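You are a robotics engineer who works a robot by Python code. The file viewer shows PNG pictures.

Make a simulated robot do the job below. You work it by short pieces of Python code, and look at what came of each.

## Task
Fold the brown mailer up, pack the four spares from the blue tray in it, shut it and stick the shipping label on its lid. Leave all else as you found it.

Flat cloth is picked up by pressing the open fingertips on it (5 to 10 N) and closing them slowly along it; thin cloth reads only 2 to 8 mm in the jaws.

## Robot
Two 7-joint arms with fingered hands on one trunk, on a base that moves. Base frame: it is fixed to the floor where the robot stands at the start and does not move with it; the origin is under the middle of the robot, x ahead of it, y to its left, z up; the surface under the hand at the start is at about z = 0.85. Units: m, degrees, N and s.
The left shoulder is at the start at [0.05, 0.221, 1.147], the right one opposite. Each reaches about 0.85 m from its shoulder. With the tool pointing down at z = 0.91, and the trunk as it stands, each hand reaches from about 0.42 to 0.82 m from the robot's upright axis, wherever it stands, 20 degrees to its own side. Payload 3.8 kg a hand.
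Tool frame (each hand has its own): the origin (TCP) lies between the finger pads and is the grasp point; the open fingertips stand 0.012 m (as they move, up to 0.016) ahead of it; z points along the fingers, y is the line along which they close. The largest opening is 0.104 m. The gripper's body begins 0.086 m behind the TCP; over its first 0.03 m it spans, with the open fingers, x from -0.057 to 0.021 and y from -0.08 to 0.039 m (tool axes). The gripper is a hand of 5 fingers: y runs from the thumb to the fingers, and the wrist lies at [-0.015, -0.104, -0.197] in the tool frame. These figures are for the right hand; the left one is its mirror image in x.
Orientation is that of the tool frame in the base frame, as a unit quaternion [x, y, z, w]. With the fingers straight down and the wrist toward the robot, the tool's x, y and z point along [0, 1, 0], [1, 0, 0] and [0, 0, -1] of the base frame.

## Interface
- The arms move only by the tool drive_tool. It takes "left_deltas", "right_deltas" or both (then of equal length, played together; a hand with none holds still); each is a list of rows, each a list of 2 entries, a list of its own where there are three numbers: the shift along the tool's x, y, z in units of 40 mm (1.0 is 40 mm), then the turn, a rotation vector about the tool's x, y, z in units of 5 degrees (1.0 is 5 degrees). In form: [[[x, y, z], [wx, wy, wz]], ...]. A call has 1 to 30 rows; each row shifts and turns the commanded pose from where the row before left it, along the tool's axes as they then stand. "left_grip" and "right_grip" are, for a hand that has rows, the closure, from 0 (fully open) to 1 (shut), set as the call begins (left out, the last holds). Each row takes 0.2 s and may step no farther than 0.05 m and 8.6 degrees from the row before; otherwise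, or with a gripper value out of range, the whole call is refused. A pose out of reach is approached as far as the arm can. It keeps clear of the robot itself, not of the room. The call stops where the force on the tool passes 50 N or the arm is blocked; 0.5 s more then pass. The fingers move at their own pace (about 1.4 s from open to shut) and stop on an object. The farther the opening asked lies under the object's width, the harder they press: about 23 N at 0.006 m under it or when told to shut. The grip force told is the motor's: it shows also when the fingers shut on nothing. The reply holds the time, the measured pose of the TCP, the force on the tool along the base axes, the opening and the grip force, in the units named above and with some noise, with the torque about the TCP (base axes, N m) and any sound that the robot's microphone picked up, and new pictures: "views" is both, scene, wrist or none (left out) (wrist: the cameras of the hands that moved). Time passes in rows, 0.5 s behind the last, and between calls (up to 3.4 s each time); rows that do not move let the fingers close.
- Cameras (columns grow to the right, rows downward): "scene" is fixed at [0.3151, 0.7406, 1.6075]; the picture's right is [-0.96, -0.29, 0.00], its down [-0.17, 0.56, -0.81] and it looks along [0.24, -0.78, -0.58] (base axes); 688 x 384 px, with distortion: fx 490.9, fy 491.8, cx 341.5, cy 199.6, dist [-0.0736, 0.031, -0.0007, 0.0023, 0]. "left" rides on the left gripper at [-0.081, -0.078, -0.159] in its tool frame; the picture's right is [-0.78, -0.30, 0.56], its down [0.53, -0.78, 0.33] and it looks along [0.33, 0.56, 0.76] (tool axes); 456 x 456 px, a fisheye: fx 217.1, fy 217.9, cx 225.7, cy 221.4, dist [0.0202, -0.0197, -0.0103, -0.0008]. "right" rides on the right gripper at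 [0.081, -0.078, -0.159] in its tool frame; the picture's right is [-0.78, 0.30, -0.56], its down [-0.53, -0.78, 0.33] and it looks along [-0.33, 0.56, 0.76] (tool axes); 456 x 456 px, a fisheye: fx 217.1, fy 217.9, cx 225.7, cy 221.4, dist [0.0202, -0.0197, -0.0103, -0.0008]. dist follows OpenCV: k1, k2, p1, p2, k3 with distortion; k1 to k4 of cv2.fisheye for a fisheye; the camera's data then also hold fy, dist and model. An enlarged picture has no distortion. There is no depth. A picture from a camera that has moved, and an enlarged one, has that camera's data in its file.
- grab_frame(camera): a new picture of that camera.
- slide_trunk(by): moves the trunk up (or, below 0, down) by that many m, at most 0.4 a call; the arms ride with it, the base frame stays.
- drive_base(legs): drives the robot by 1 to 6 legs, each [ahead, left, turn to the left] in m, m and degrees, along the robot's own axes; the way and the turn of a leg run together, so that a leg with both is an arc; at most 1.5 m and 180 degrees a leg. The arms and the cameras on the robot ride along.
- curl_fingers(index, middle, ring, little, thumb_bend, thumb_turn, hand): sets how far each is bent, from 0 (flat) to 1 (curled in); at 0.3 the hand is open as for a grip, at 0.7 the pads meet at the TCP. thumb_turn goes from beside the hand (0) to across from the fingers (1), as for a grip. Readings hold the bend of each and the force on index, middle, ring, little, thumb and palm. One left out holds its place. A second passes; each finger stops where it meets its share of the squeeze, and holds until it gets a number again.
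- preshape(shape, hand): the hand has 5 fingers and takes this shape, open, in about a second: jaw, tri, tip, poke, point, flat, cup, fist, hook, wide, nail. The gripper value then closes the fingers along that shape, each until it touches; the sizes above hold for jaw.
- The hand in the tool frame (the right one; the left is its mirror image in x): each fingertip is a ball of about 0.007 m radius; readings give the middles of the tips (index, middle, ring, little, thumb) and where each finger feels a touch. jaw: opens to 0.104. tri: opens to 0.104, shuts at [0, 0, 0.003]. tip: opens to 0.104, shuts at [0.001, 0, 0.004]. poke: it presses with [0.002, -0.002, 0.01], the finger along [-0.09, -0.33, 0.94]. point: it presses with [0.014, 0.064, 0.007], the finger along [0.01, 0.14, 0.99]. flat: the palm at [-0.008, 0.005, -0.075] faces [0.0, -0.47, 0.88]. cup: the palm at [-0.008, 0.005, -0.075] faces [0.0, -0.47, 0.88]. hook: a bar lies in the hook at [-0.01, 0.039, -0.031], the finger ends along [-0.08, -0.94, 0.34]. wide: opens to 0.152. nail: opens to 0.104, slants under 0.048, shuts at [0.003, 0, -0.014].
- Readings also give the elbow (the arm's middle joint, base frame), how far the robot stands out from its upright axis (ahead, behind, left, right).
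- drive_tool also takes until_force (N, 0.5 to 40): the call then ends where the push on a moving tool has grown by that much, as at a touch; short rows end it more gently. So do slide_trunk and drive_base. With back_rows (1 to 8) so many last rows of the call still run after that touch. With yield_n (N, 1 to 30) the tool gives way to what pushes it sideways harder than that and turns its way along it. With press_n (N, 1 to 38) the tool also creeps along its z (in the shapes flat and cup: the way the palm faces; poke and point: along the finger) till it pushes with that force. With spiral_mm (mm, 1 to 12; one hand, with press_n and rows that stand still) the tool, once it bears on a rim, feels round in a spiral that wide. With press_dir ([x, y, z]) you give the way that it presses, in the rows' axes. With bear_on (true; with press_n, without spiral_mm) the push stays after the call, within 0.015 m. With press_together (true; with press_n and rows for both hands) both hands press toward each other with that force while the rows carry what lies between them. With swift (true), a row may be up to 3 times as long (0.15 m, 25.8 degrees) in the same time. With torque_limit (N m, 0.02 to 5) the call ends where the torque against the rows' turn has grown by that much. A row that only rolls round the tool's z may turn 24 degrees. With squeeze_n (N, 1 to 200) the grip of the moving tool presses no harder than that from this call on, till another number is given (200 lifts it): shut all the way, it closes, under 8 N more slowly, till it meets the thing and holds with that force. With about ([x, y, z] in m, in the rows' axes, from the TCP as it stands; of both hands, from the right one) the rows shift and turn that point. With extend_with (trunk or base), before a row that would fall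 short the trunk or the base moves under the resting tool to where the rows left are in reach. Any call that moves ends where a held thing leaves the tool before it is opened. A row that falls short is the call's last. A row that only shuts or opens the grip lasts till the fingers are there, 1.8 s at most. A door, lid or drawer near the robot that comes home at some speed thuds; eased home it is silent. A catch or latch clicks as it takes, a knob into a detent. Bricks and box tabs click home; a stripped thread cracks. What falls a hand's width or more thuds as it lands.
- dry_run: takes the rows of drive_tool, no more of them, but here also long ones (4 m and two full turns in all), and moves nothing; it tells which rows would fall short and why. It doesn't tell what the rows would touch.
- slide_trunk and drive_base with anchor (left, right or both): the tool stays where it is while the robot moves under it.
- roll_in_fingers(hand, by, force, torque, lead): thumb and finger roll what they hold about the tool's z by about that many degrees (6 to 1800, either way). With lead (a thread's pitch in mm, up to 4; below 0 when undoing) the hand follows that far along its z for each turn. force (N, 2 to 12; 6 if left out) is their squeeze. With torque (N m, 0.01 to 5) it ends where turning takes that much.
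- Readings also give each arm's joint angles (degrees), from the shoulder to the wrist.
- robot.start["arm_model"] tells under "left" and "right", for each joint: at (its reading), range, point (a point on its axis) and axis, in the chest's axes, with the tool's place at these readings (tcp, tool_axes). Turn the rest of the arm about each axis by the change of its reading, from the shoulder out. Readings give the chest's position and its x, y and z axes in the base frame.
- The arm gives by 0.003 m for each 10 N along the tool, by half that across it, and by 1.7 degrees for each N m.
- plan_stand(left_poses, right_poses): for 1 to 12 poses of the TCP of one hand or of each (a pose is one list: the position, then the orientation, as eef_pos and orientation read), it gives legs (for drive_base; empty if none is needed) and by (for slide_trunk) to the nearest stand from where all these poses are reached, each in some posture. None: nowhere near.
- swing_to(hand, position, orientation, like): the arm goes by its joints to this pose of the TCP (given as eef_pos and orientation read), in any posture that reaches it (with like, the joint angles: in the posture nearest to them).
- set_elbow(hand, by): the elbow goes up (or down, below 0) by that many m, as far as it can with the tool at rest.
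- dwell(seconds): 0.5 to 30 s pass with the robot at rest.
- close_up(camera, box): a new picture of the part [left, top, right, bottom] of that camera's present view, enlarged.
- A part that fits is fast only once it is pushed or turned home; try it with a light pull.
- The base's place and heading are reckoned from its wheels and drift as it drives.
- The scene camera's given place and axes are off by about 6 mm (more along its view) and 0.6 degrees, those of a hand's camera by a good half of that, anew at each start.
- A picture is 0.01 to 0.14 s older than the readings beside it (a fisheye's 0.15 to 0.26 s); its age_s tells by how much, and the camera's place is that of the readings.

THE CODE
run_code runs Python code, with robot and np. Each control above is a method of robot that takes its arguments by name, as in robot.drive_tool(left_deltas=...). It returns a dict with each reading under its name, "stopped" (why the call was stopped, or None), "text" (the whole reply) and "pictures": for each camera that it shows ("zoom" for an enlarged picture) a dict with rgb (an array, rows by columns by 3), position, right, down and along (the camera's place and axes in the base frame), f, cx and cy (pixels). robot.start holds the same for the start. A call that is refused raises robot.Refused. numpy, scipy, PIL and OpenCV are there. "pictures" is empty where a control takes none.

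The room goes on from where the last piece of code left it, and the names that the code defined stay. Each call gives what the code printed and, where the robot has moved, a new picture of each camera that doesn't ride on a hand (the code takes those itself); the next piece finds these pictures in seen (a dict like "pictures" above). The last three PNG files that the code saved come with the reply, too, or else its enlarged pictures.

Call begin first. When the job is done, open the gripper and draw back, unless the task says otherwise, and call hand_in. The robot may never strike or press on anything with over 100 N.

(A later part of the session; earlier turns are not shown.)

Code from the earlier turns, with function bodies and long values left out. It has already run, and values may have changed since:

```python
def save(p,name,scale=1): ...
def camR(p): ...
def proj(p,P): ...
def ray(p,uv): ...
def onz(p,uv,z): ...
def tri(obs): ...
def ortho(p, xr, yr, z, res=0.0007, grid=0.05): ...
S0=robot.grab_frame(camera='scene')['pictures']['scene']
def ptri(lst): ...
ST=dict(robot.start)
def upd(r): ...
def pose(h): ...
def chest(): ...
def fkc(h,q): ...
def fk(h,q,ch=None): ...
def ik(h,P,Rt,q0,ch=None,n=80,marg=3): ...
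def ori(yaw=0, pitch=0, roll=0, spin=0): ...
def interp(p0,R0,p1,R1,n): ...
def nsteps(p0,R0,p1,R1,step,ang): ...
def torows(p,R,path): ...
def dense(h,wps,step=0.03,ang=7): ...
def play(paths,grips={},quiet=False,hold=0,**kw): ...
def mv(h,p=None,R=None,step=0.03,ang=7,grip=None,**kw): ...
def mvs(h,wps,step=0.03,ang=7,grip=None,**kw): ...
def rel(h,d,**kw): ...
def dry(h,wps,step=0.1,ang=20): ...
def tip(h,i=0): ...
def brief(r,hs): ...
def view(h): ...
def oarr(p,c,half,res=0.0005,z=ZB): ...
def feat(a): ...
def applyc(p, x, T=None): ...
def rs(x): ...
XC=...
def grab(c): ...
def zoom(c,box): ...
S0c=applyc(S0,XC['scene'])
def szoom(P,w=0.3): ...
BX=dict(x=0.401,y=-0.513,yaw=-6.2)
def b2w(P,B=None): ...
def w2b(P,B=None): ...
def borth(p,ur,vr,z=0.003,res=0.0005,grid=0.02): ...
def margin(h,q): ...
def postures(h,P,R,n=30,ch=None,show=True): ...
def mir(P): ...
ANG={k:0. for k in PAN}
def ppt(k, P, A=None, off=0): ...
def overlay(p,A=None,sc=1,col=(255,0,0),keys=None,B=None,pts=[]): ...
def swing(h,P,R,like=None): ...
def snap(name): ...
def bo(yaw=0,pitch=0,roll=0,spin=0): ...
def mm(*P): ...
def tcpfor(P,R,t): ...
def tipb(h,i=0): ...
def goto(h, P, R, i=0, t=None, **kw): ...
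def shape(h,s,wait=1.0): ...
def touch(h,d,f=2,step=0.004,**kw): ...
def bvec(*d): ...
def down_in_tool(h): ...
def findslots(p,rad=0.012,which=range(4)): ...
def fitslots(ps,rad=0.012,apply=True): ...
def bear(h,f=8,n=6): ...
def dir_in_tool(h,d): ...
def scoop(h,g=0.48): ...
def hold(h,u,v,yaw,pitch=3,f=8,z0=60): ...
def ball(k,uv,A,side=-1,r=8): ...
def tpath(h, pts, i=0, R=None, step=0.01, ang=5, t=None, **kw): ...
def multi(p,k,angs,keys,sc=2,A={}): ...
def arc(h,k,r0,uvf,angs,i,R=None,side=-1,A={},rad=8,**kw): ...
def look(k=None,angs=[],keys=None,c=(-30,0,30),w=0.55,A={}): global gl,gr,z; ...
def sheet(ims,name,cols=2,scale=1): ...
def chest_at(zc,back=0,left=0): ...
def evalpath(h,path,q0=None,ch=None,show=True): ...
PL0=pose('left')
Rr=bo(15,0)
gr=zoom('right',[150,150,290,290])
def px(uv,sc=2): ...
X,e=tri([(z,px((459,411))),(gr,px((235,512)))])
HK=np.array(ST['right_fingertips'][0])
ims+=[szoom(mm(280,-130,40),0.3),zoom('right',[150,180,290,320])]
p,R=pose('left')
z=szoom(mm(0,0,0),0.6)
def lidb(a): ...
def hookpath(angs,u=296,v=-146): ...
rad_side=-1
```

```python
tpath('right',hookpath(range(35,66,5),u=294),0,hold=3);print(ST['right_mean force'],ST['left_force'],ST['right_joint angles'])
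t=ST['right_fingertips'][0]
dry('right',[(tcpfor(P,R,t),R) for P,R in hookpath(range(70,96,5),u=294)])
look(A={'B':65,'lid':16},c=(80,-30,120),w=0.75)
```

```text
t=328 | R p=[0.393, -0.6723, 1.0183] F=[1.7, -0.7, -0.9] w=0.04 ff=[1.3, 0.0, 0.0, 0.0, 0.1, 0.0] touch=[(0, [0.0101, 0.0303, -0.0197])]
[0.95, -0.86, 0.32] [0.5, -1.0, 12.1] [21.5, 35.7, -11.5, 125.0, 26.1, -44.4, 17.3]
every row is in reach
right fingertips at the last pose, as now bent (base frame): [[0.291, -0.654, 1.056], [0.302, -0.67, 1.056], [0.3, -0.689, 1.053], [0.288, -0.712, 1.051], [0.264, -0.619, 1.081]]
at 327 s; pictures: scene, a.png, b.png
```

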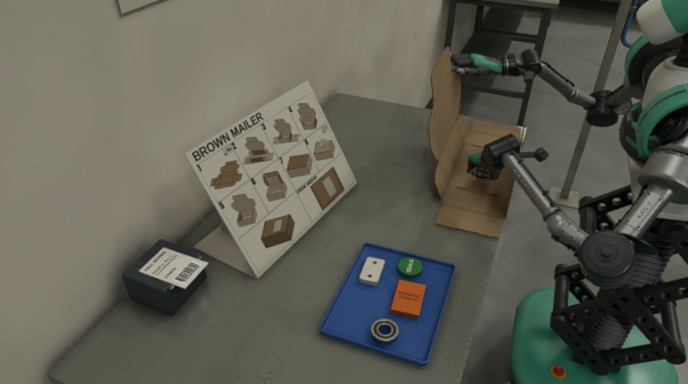

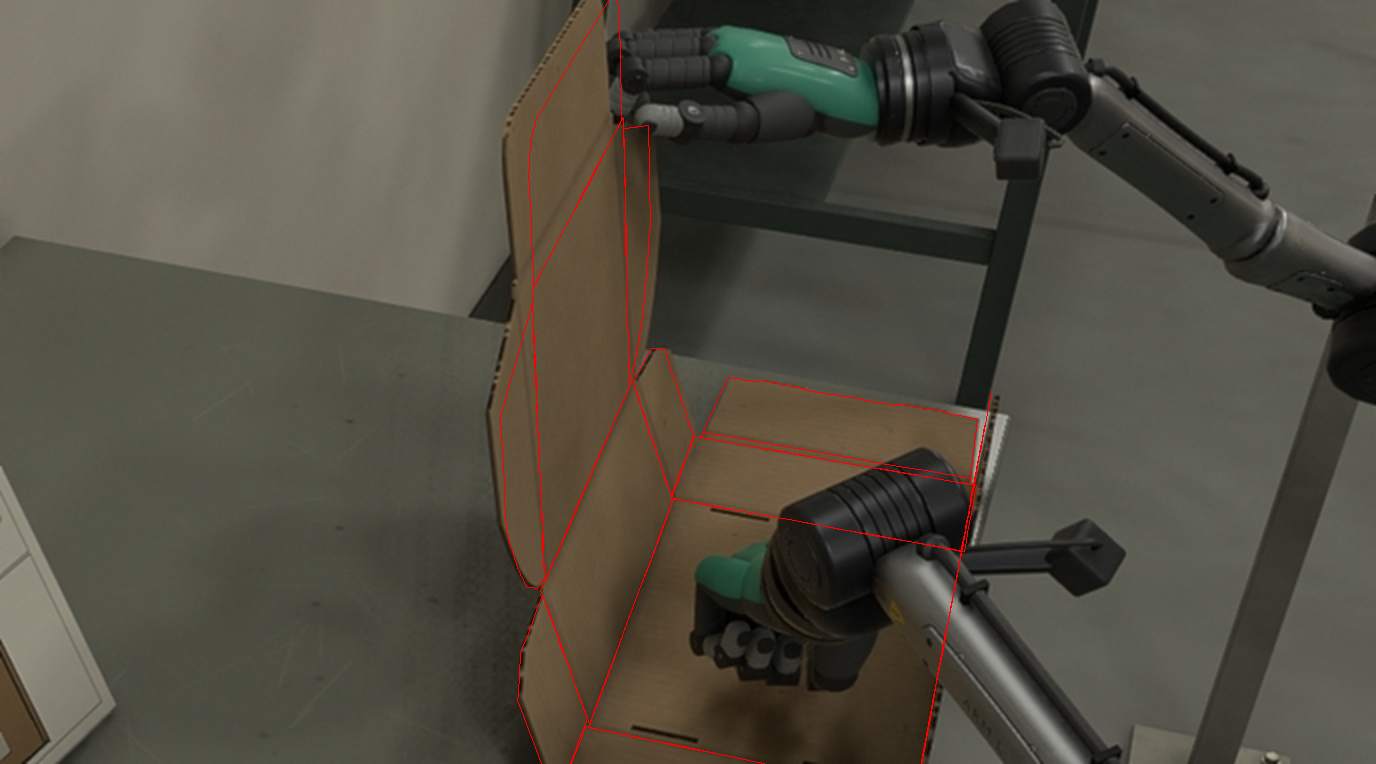

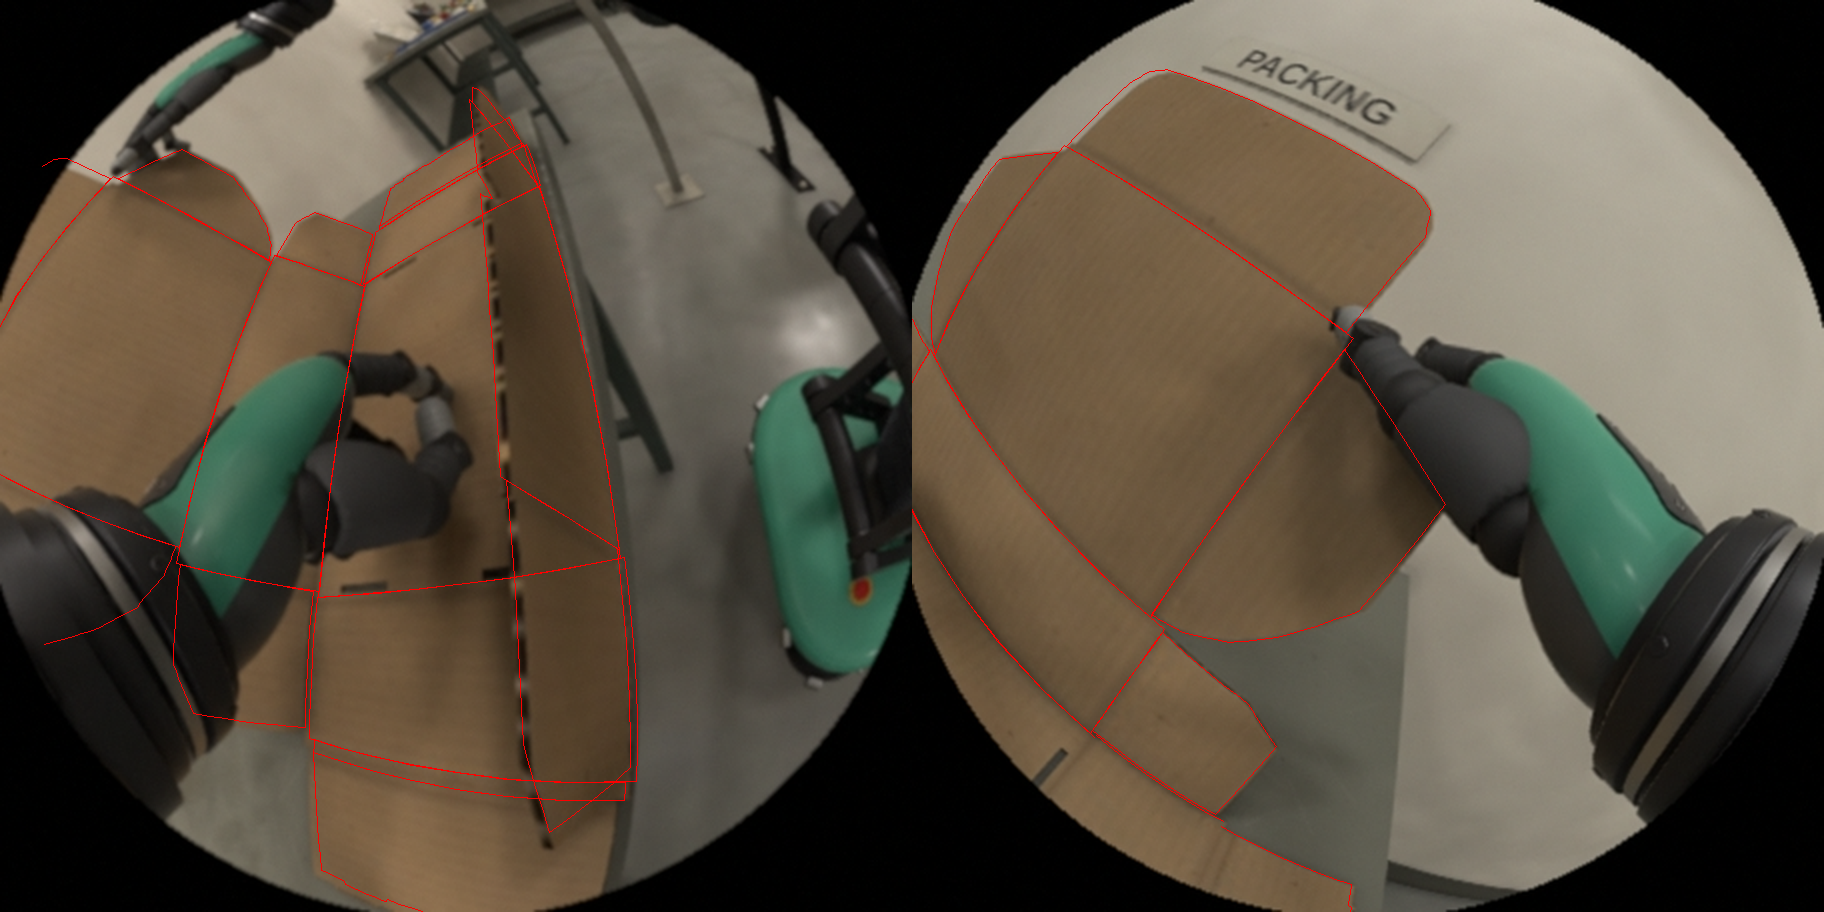

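```python
def lidb(a): return np.interp(a,[0,10,25,45,140],[0,6,11,13,15])
tpath('right',hookpath([70,75,80,85,90,96],u=294),0,hold=5);print(ST['right_mean force'],ST['left_force'],ST['right_joint angles'])
z1=overlay(szoom(mm(50,-30,120),0.75),{'B':96,'lid':14},sc=1.3)
pts=[]
for a,l in((88,11),(80,9),(72,7),(64,5),(58,3),(52,2)):
    pts.append((ball('WR',(294,-146),{'B':a,'lid':l,'WR':l/3},-1,7),bo(20,np.interp(a+l-14,[0,8,90],[0,3,62]))))
tpath('right',pts,0,hold=2)
look(A={'B':57,'lid':3},c=(80,-30,120),w=0.75);z1.save('c.png')
```

```text
t=331 | R p=[0.2929, -0.6632, 1.0206] F=[0.8, 0.5, 1.5] w=0.04 ff=[1.0, 0.1, 0.0, 0.0, 0.1, 0.0] touch=[(0, [0.0106, 0.0288, -0.0197])]
[0.67, -0.45, 0.23] [2.0, -0.6, 11.2] [-12.6, 31.3, 1.0, 141.7, 16.6, -16.4, 14.8]
t=337 | R p=[0.4546, -0.6806, 0.9875] F=[-0.2, -0.1, 0.2] w=0.04 ff=[0.1, 0.1, 0.1, 0.1, 0.1, 0.1]
at 337 s; pictures: scene, a.png, b.png, c.png
```

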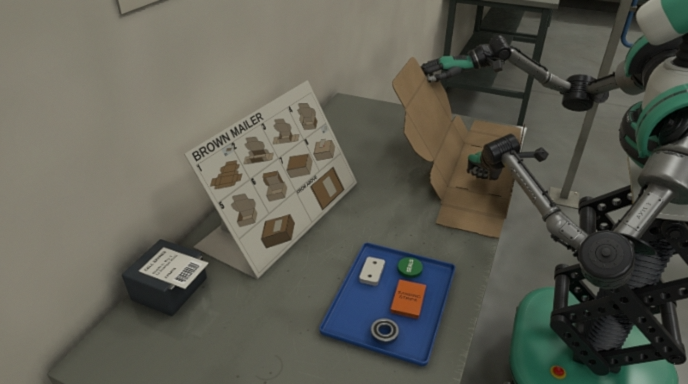

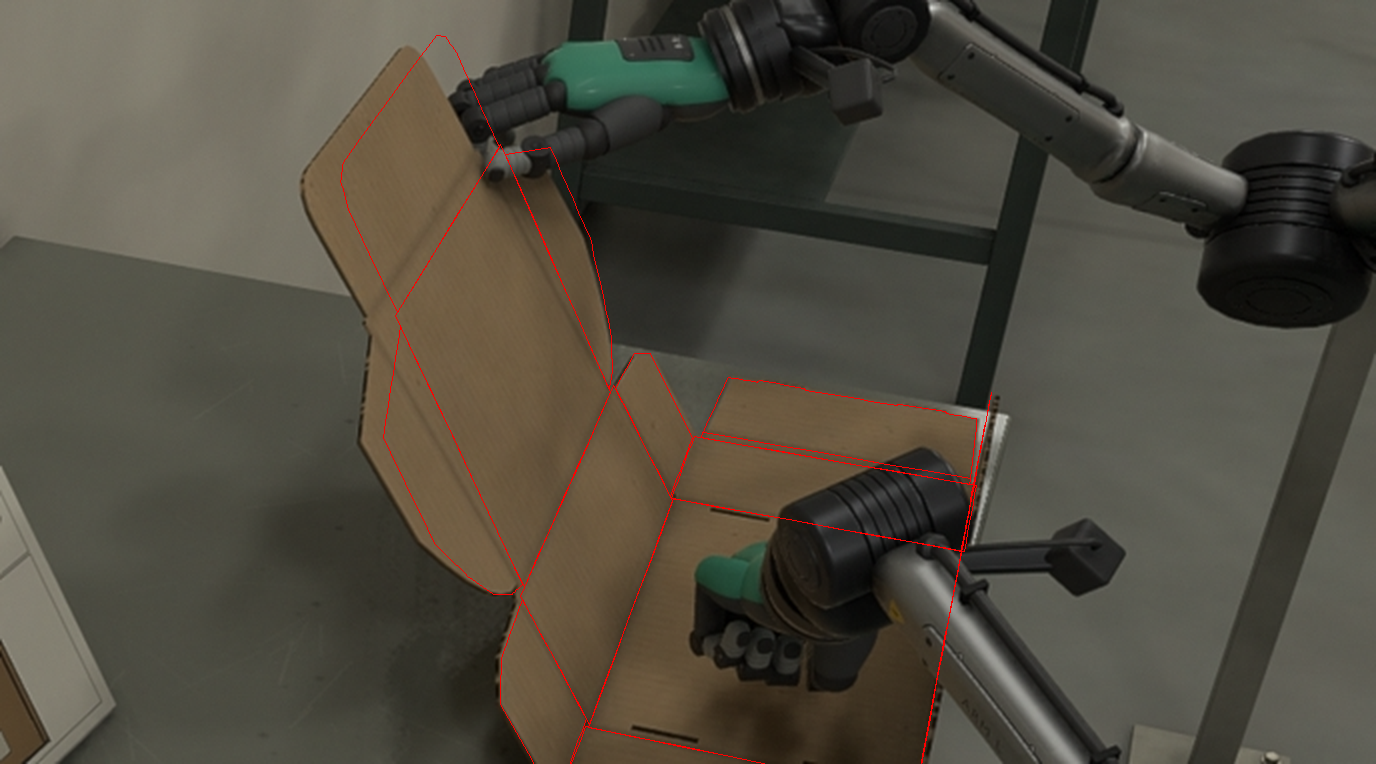

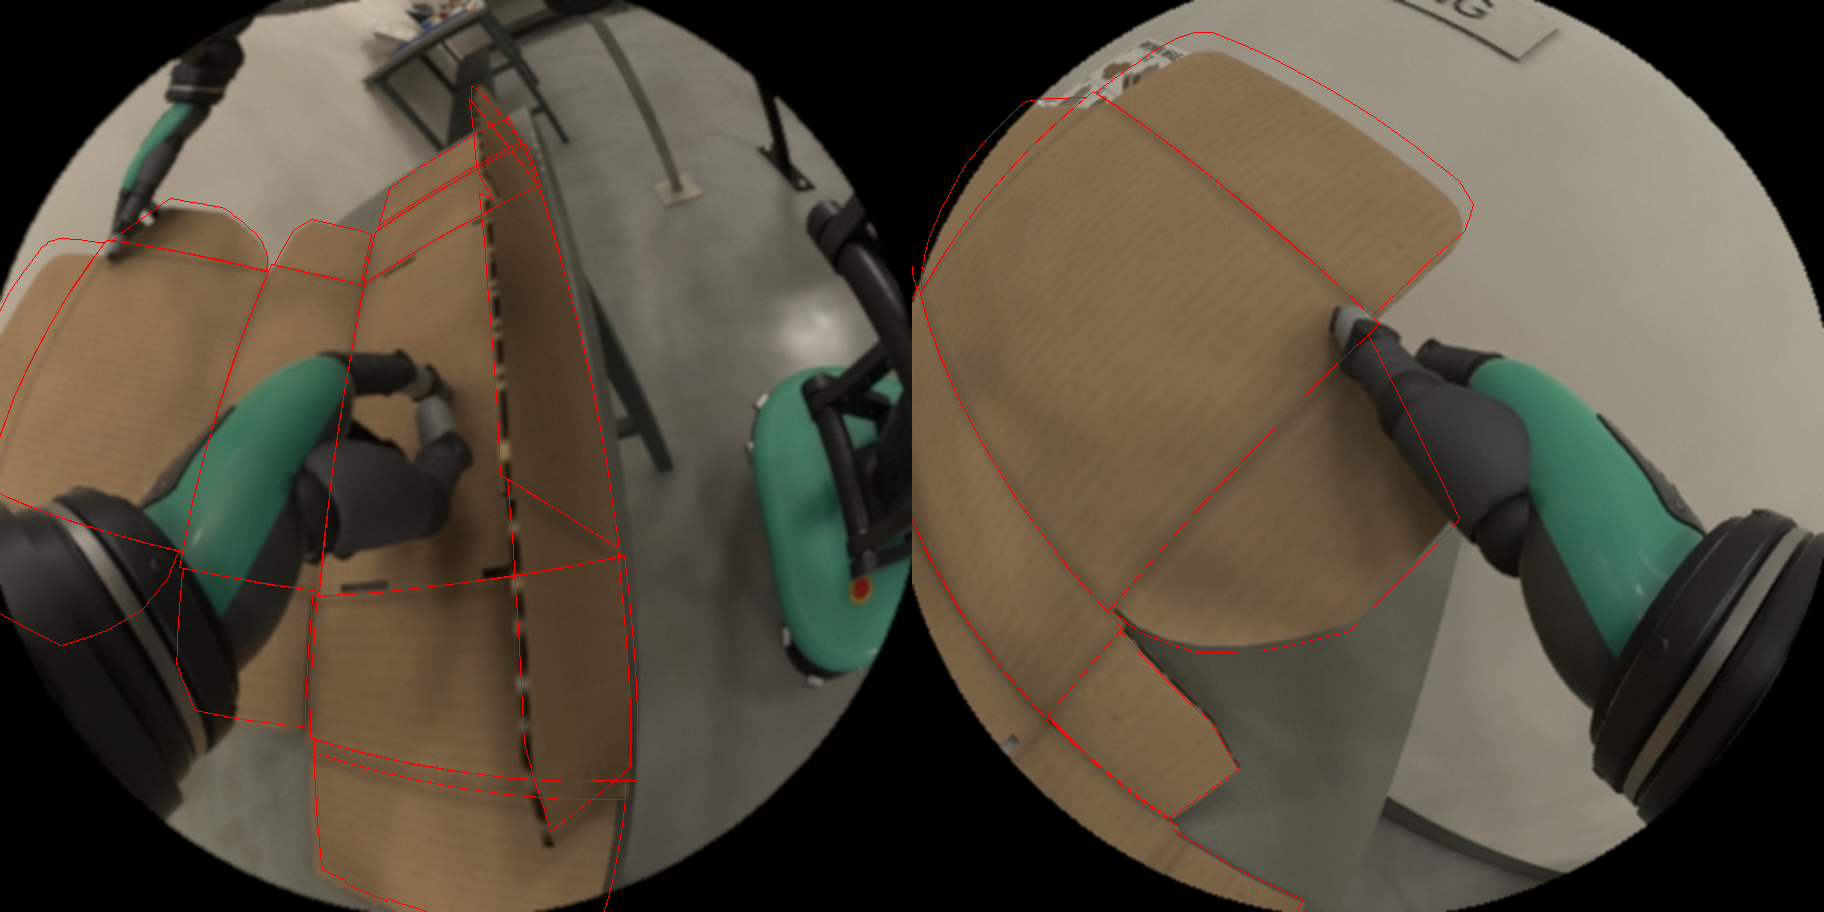

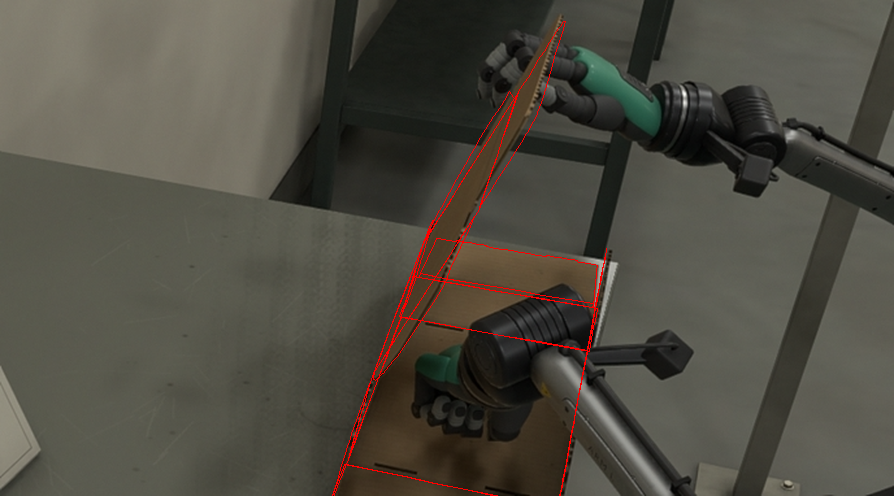

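```python
ANG.update(B=56,lid=-2)
p,R=pose('right');mvs('right',[(p+bvec(18,-10,26),None),(p+bvec(18,-100,30),None),(p+bvec(-80,-130,60),None)],quiet=True)
rel('left',[0,0,0.02],quiet=True);p,R=pose('left');mvs('left',[(p+bvec(0,60,60),None),(p+bvec(-20,140,100),None)],quiet=True)
z=szoom(mm(0,0,0),0.6);fitslots([z],apply=False);fitslots([grab('left')],apply=False);fitslots([z,grab('left')])
def tuckpath(angs,u=378,v=25,yaw=20):
    out=[]
    for a in angs:
        l=np.interp(a,[56,62,72,85,130],[-2,3,10,15,20]);A={'B':a,'lid':l,'tuck':l/6}
        out.append((ball('tuck',(u,v),A,-1,7),bo(yaw,np.interp(a,[56,90,130],[25,20,0]))))
    return out
for back in(0.08,0.12,0.16):
  for zc in(1.16,1.25):
    print(back,zc);evalpath('right',[(tcpfor(P,R,HK),R) for P,R in tuckpath([56,70,85,100,115,130])],ch=chest_at(zc,back))
    R=bo(-85,10);evalpath('left',[(tcpfor(mm(0,200,9),R,ST['left_fingertips'][0]),R)],ch=chest_at(zc,back))
```

```text
!! off by 0.0084 m 0.0 deg [34.7, 46.8, -34.5, 120.1, 72.1, -71.1, -23.4]
slots 2 [ 0.2696 -0.5053 -4.2943] res [ 0.2 -0.  -0.2  0. ]
slots: too few 1
slots 3 [ 0.2691 -0.5047 -4.515 ] res [ 0.2  0.4 -0.3  0.7  0.1 -3.1]
0.08 1.16
  maxerr 0.002 minmargin 3 first [ 78.   5. -41.  57.  30. -54.  15.] last [  70.   27.  -58.  141.   48. -112.   68.] err 
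  maxerr 0.000 minmargin 30 first [ 44.  46. -27.  77.  97. -85. -75.] last [ 44.  46. -27.  77.  97. -85. -75.] err 
0.08 1.25
  maxerr 0.000 minmargin 6 first [ 69.   1. -41.  46.  28. -40.  11.] last [  34.   24.  -53.  138.   18. -105.   46.] err 
  maxerr 0.000 minmargin 34 first [ 42.  36. -31.  57.  93. -81. -89.] last [ 42.  36. -31.  57.  93. -81. -89.] err 
0.12 1.16
  maxerr 0.000 minmargin 3 first [ 87.  -3. -40.  34.  35. -44.   5.] last [  62.   23.  -51.  135.   41. -112.   56.] err 
  maxerr 0.000 minmargin 28 first [ 53.  39. -30.  63.  95. -87. -79.] last [ 53.  39. -30.  63.  95. -87. -79.] err 
0.12 1.25
  maxerr 0.246 minmargin 3 first [ 83. -10. -37.  11.  42. -26.  -8.] last [ 90. -20. -90.   5.  95. -87.   0.] err [0.009 0.072 0.143 0.187 0.222 0.246]
  maxerr 0.000 minmargin 32 first [ 54.  28. -34.  36.  91. -83. -97.] last [ 54.  28. -34.  36.  91. -83. -97.] err 
0.16 1.16
  maxerr 0.028 minmargin 16 first [ 96.  -4. -69.  20.  66. -32.   4.] last [ 94.  37. -77. 128.  60. -87.  68.] err [0.028 0.    0.    0.    0.    0.   ]
  maxerr 0.000 minmargin 26 first [ 64.  31. -34.  44.  91. -89. -87.] last [ 64.  31. -34.  44.  91. -89. -87.] err 
0.16 1.25
  maxerr 0.050 minmargin 17 first [ 86.  -3. -93.  19.  85. -19.   6.] last [ 106.   35. -110.  124.   54.  -63.   81.] err [0.05 0.   0.   0.   0.   0.  ]
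  maxerr 0.018 minmargin 3 first [  70.   17.  -36.    5.   88.  -82. -110.] last [  70.   17.  -36.    5.   88.  -82. -110.] err [0.018]
at 342 s; pictures: scene, 379_zoom.png
```

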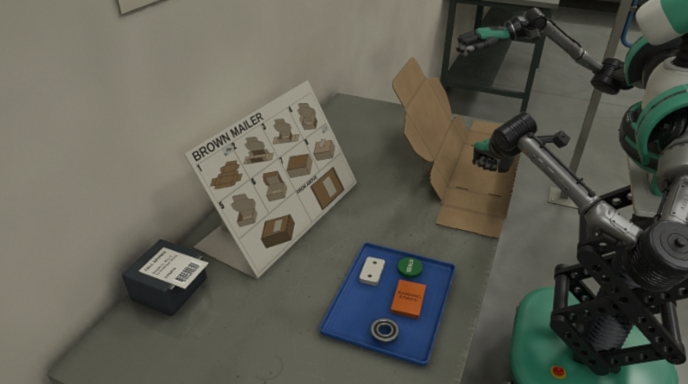

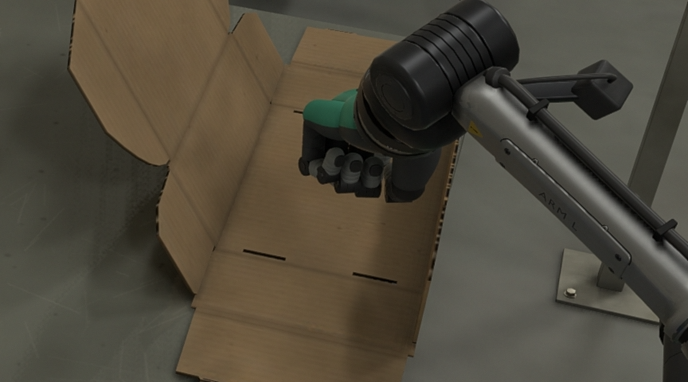

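```python
mv('left',mm(0,230,130),bo(-70,5),quiet=True)
r=upd(robot.drive_base(legs=[[-0.11,0,0]]));brief(r,['left','right']);print(ST['robot x, y, heading'])
r=upd(robot.slide_trunk(by=0.04));print(ST['chest position'])
mv('left',mm(0,240,130),bo(-70,5),quiet=True)
z=szoom(mm(0,0,0),0.6);gl=grab('left');gr=grab('right')
for p in(z,gl,gr):fitslots([p],apply=False)
def tuckpath(angs,u=378,v=25):
    out=[]
    for a in angs:
        l=np.interp(a,[56,62,72,85,130],[-2,3,10,15,20]);A={'B':a,'lid':l,'tuck':l/6}
        out.append((ball('tuck',(u,v),A,-1,7),bo(np.interp(a,[56,90,130],[15,25,45]),np.interp(a,[56,90,130],[27,25,8]))))
    return out
dry('right',[(tcpfor(P,R,HK),R) for P,R in tuckpath([56,70,85,100,115,130])])
look(c=(60,-30,100),w=0.75)
```

```text
t=345 | L p=[0.1728, -0.2671, 0.9811] F=[0.1, 0.4, -0.4] w=0.0001 ff=[0.0, 0.0, 0.1, 0.1, 0.0, 0.0] | R p=[0.2496, -0.7916, 1.048] F=[0.1, 0.0, -0.2] w=0.04 ff=[0.0, 0.0, 0.1, 0.0, 0.1, 0.1]
[-0.2833, -0.4523, -5.2]
[-0.2779, -0.4537, 1.196]
slots 2 [ 0.2695 -0.5055 -4.1831] res [ 0.2 -0.  -0.2  0. ]
slots 2 [ 0.2673 -0.502  -4.2744] res [-0.  -0.3  0.   0.3]
slots 3 [ 0.2671 -0.5014 -4.3432] res [-0.3 -2.7 -0.9  0.4  4.2  0.7]
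every row is in reach
right fingertips at the last pose, as now bent (base frame): [[0.117, -0.466, 1.026], [0.132, -0.476, 1.021], [0.139, -0.494, 1.025], [0.142, -0.517, 1.038], [0.1, -0.427, 1.054]]
at 347 s; pictures: scene, a.png, b.png
```

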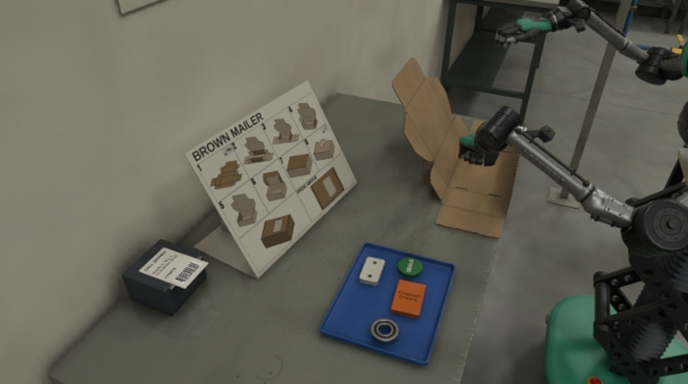

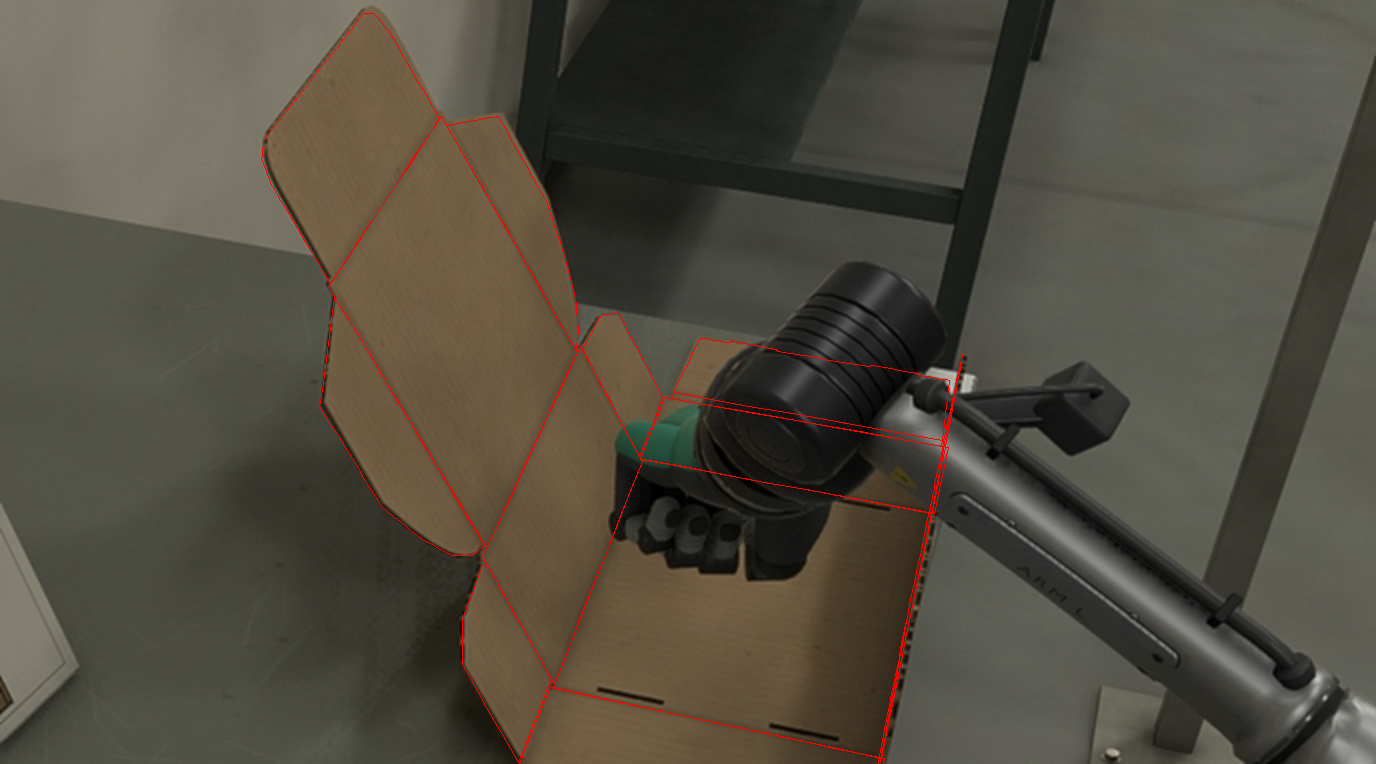

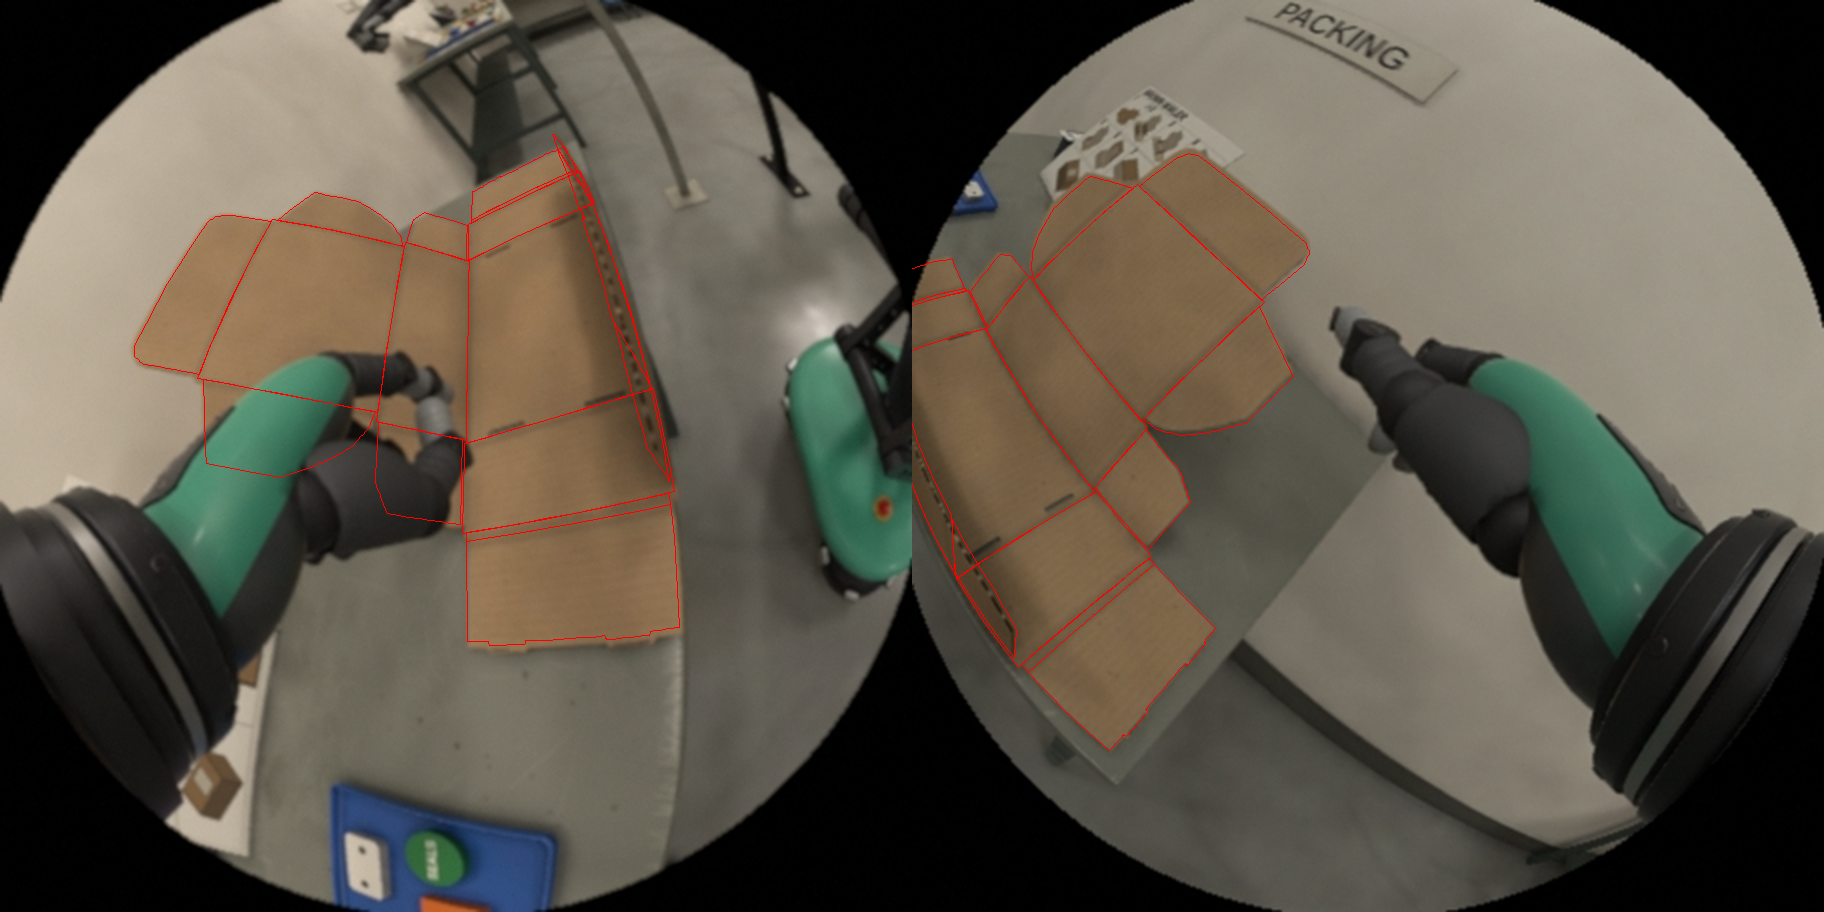

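```python
def shift_scene(d):
    global S0c
    XC['scene']=XC['scene'].copy();XC['scene'][3:]+=camR(S0)@np.array(d,float);S0c=applyc(S0,XC['scene'])
shift_scene([-0.002,0.0018,0]);BX.update(x=0.2673,y=-0.5032,yaw=-4.3)
upd(robot.curl_fingers(little=0.15,hand='right'))
hold('left',0,200,-85,pitch=8,f=13,z0=60)
print(ST['right_fingertips'])
R0_=bo(15,27);A=dict(ANG)
def tp(u,off,v=15): return b2w(ppt('tuck',(u,v),A,off))
tpath('right',[tp(435,70,-150),tp(430,40)],0,R0_,step=0.03,ang=7)
tpath('right',[tp(418,-17),tp(380,-17)],0,R0_,step=0.008,until_force=3);print(ST['right_joint angles'])
sheet([overlay(szoom(tip('right'),0.3),keys=['tuck','lid']),overlay(grab('right'),keys=['tuck','lid'])],'a.png',2,1.3)
```

```text
t=354 | L p=[0.2932, -0.242, 0.85] F=[1.2, 0.6, 1.3] w=0.0001 ff=[1.2, 0.0, 0.0, 0.0, 0.0, 0.1] touch=[(0, [-0.0134, 0.0615, 0.0061])] || stopped in row 4 (left hand): the force on the tool changed by as much as was asked; the commanded pose now lies on the row's line, as far along as the tool got
t=356 | L p=[0.2934, -0.2407, 0.8448] F=[0.2, 3.5, 13.1] w=0.0001 ff=[14.1, 0.1, 0.0, 0.0, 0.0, 0.1] touch=[(0, [-0.0143, 0.0639, 0.003])]
hold [ -1.3 198.9   6.5]
[[0.0077, 0.0334, -0.0155], [-0.0101, 0.0372, -0.0107], [-0.0278, 0.0306, -0.0157], [-0.0507, 0.0649, -0.0249], [0.0491, 0.049, -0.0417]]
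t=359 | R p=[0.4998, -0.5199, 1.1311] F=[-0.6, -0.4, 0.4] w=0.0358 ff=[0.0, 0.1, 0.1, 0.0, 0.1, 0.1]
t=362 | R p=[0.526, -0.5229, 1.0953] F=[0.2, 0.8, 0.1] w=0.0358 ff=[0.0, 0.0, 0.0, 0.0, 0.0, 0.0] || right hand out of reach, approached as far as the arm can: row 7 (row 7: the arm is stretched; short by 0.007 m and 0.0 degrees)
[93.8, -10.3, -46.5, 12.8, 41.1, -33.5, 6.2]
at 362 s; pictures: scene, a.png
```

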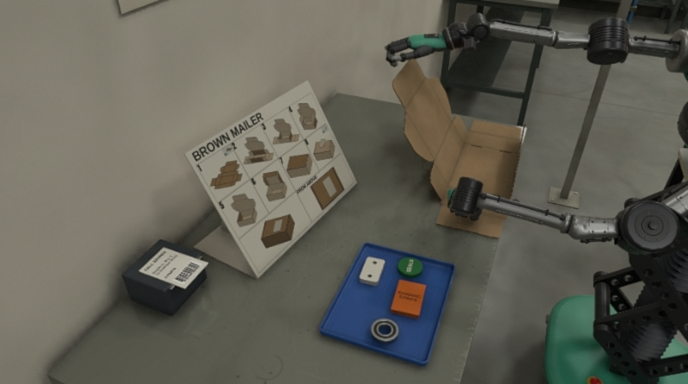

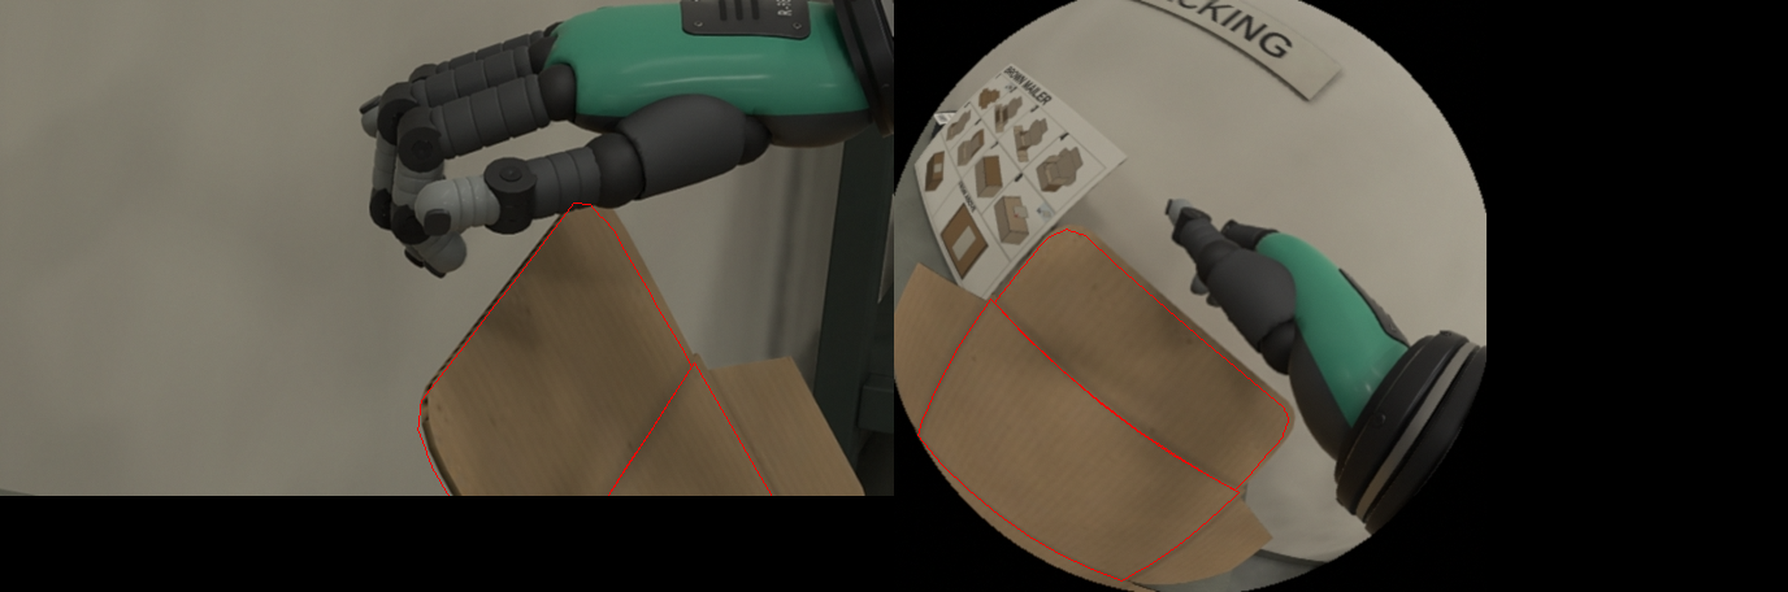

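```python
def topanel(k,P,A=None):
    o=ppt(k,(0,0),A);eu=(ppt(k,(1000,0),A)-o);ev=(ppt(k,(0,1000),A)-o);en=ppt(k,(0,0),A,1000)-o
    return (np.array([eu,ev,en])@(w2b(P)-o)*1000).round(1)
print([topanel('tuck',tip('right',i)) for i in range(5)])
R0_=bo(10,29)
tpath('right',[tp(408,-9,5),tp(398,-15,5),tp(381,-15,5)],0,R0_,step=0.008,until_force=3);print(ST['right_joint angles'])
print([topanel('tuck',tip('right',i)) for i in range(5)])
sheet([overlay(szoom(tip('right'),0.3),keys=['tuck','lid']),overlay(grab('right'),keys=['tuck','lid'])],'a.png',2,1.3)
```

```text
[array([418.5,  13.1,  -2.7]), array([422.3,  -2.6, -12.3]), array([421.6, -21.8,  -8.7]), array([459.3, -37.1, -20.3]), array([438. ,  53.6,  22.3])]
t=365 | R p=[0.5152, -0.5263, 1.0569] F=[-0.3, 0.6, 0.2] w=0.0358 ff=[0.0, 0.1, 0.0, 0.0, 0.0, 0.0]
[84.8, 1.6, -63.9, 38.5, 29.5, -37.7, 36.9]
[array([382. ,   6.9, -16.3]), array([385.1,  -9.7, -24.7]), array([383.2, -28.5, -20. ]), array([420.2, -46.6, -29.2]), array([403. ,  47.8,   6.6])]
at 365 s; pictures: scene, a.png
```

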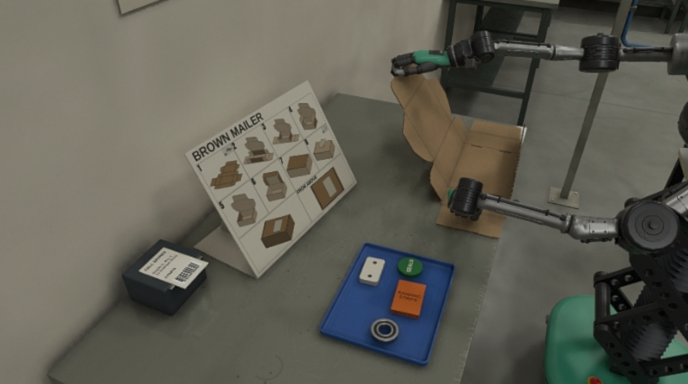

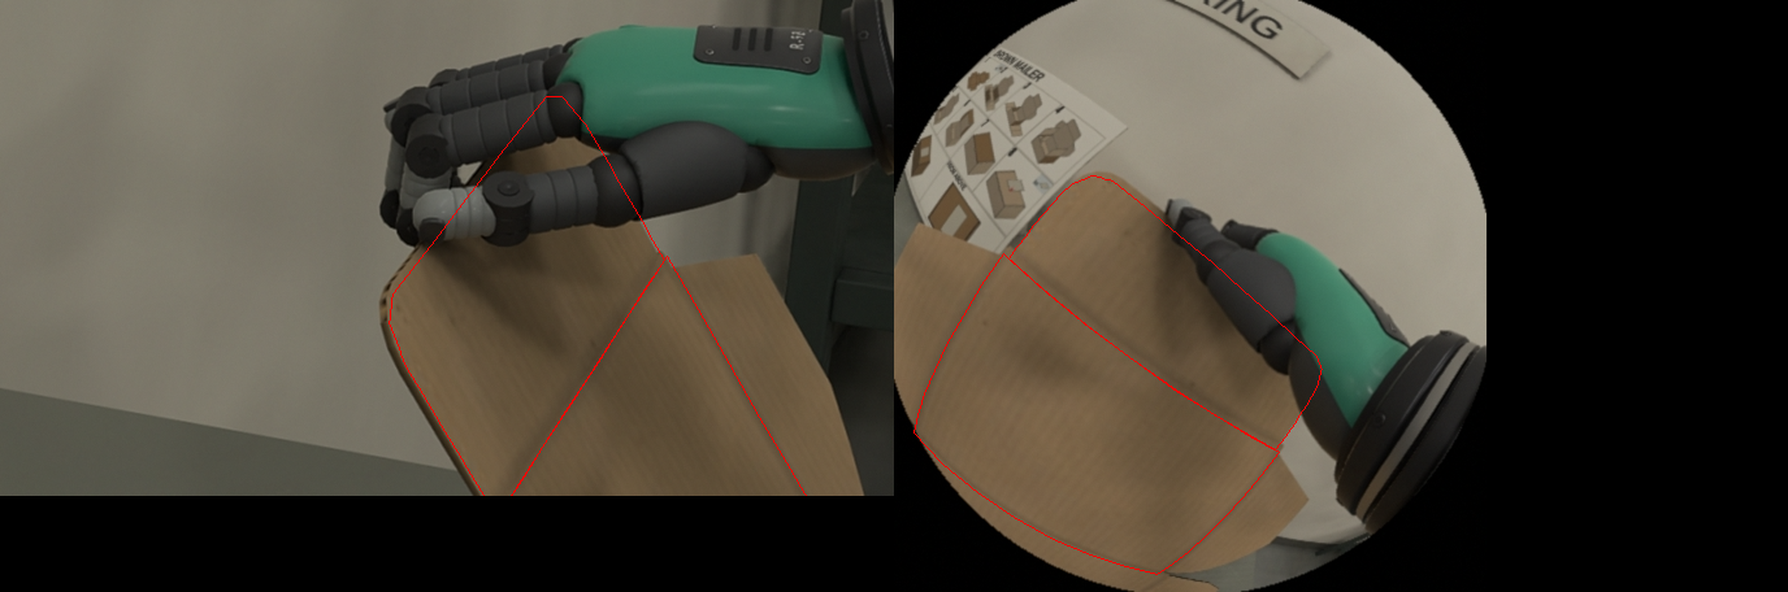

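```python
def tuckpath(angs,u=378,v=10):
    out=[]
    for a in angs:
        l=np.interp(a,[56,62,72,85,130],[-2,3,10,15,20]);A={'B':a,'lid':l,'tuck':l/6}
        out.append((ball('tuck',(u,v),A,-1,7),bo(np.interp(a,[56,90,130],[10,22,40]),np.interp(a,[56,90,130],[28,24,8]))))
    return out
tpath('right',tuckpath([57,60,65,70,75,80,85,90,95,100,105]),0,step=0.015,hold=3);print(ST['right_mean force'],ST['left_force'],ST['right_joint angles'])
look(A={'B':105,'lid':17,'tuck':3},c=(0,-30,130),w=0.8)
```

```text
t=371 | R p=[0.1979, -0.5075, 1.0881] F=[0.7, -0.1, 0.5] w=0.0358 ff=[0.5, 0.0, 0.1, 0.0, 0.0, 0.1] touch=[(0, [0.0124, 0.0289, -0.0085])]
[0.43, 0.17, 0.15] [0.0, -0.2, 13.2] [75.1, 41.5, -59.9, 126.0, 45.9, -74.2, 47.7]
at 371 s; pictures: scene, a.png, b.png
```

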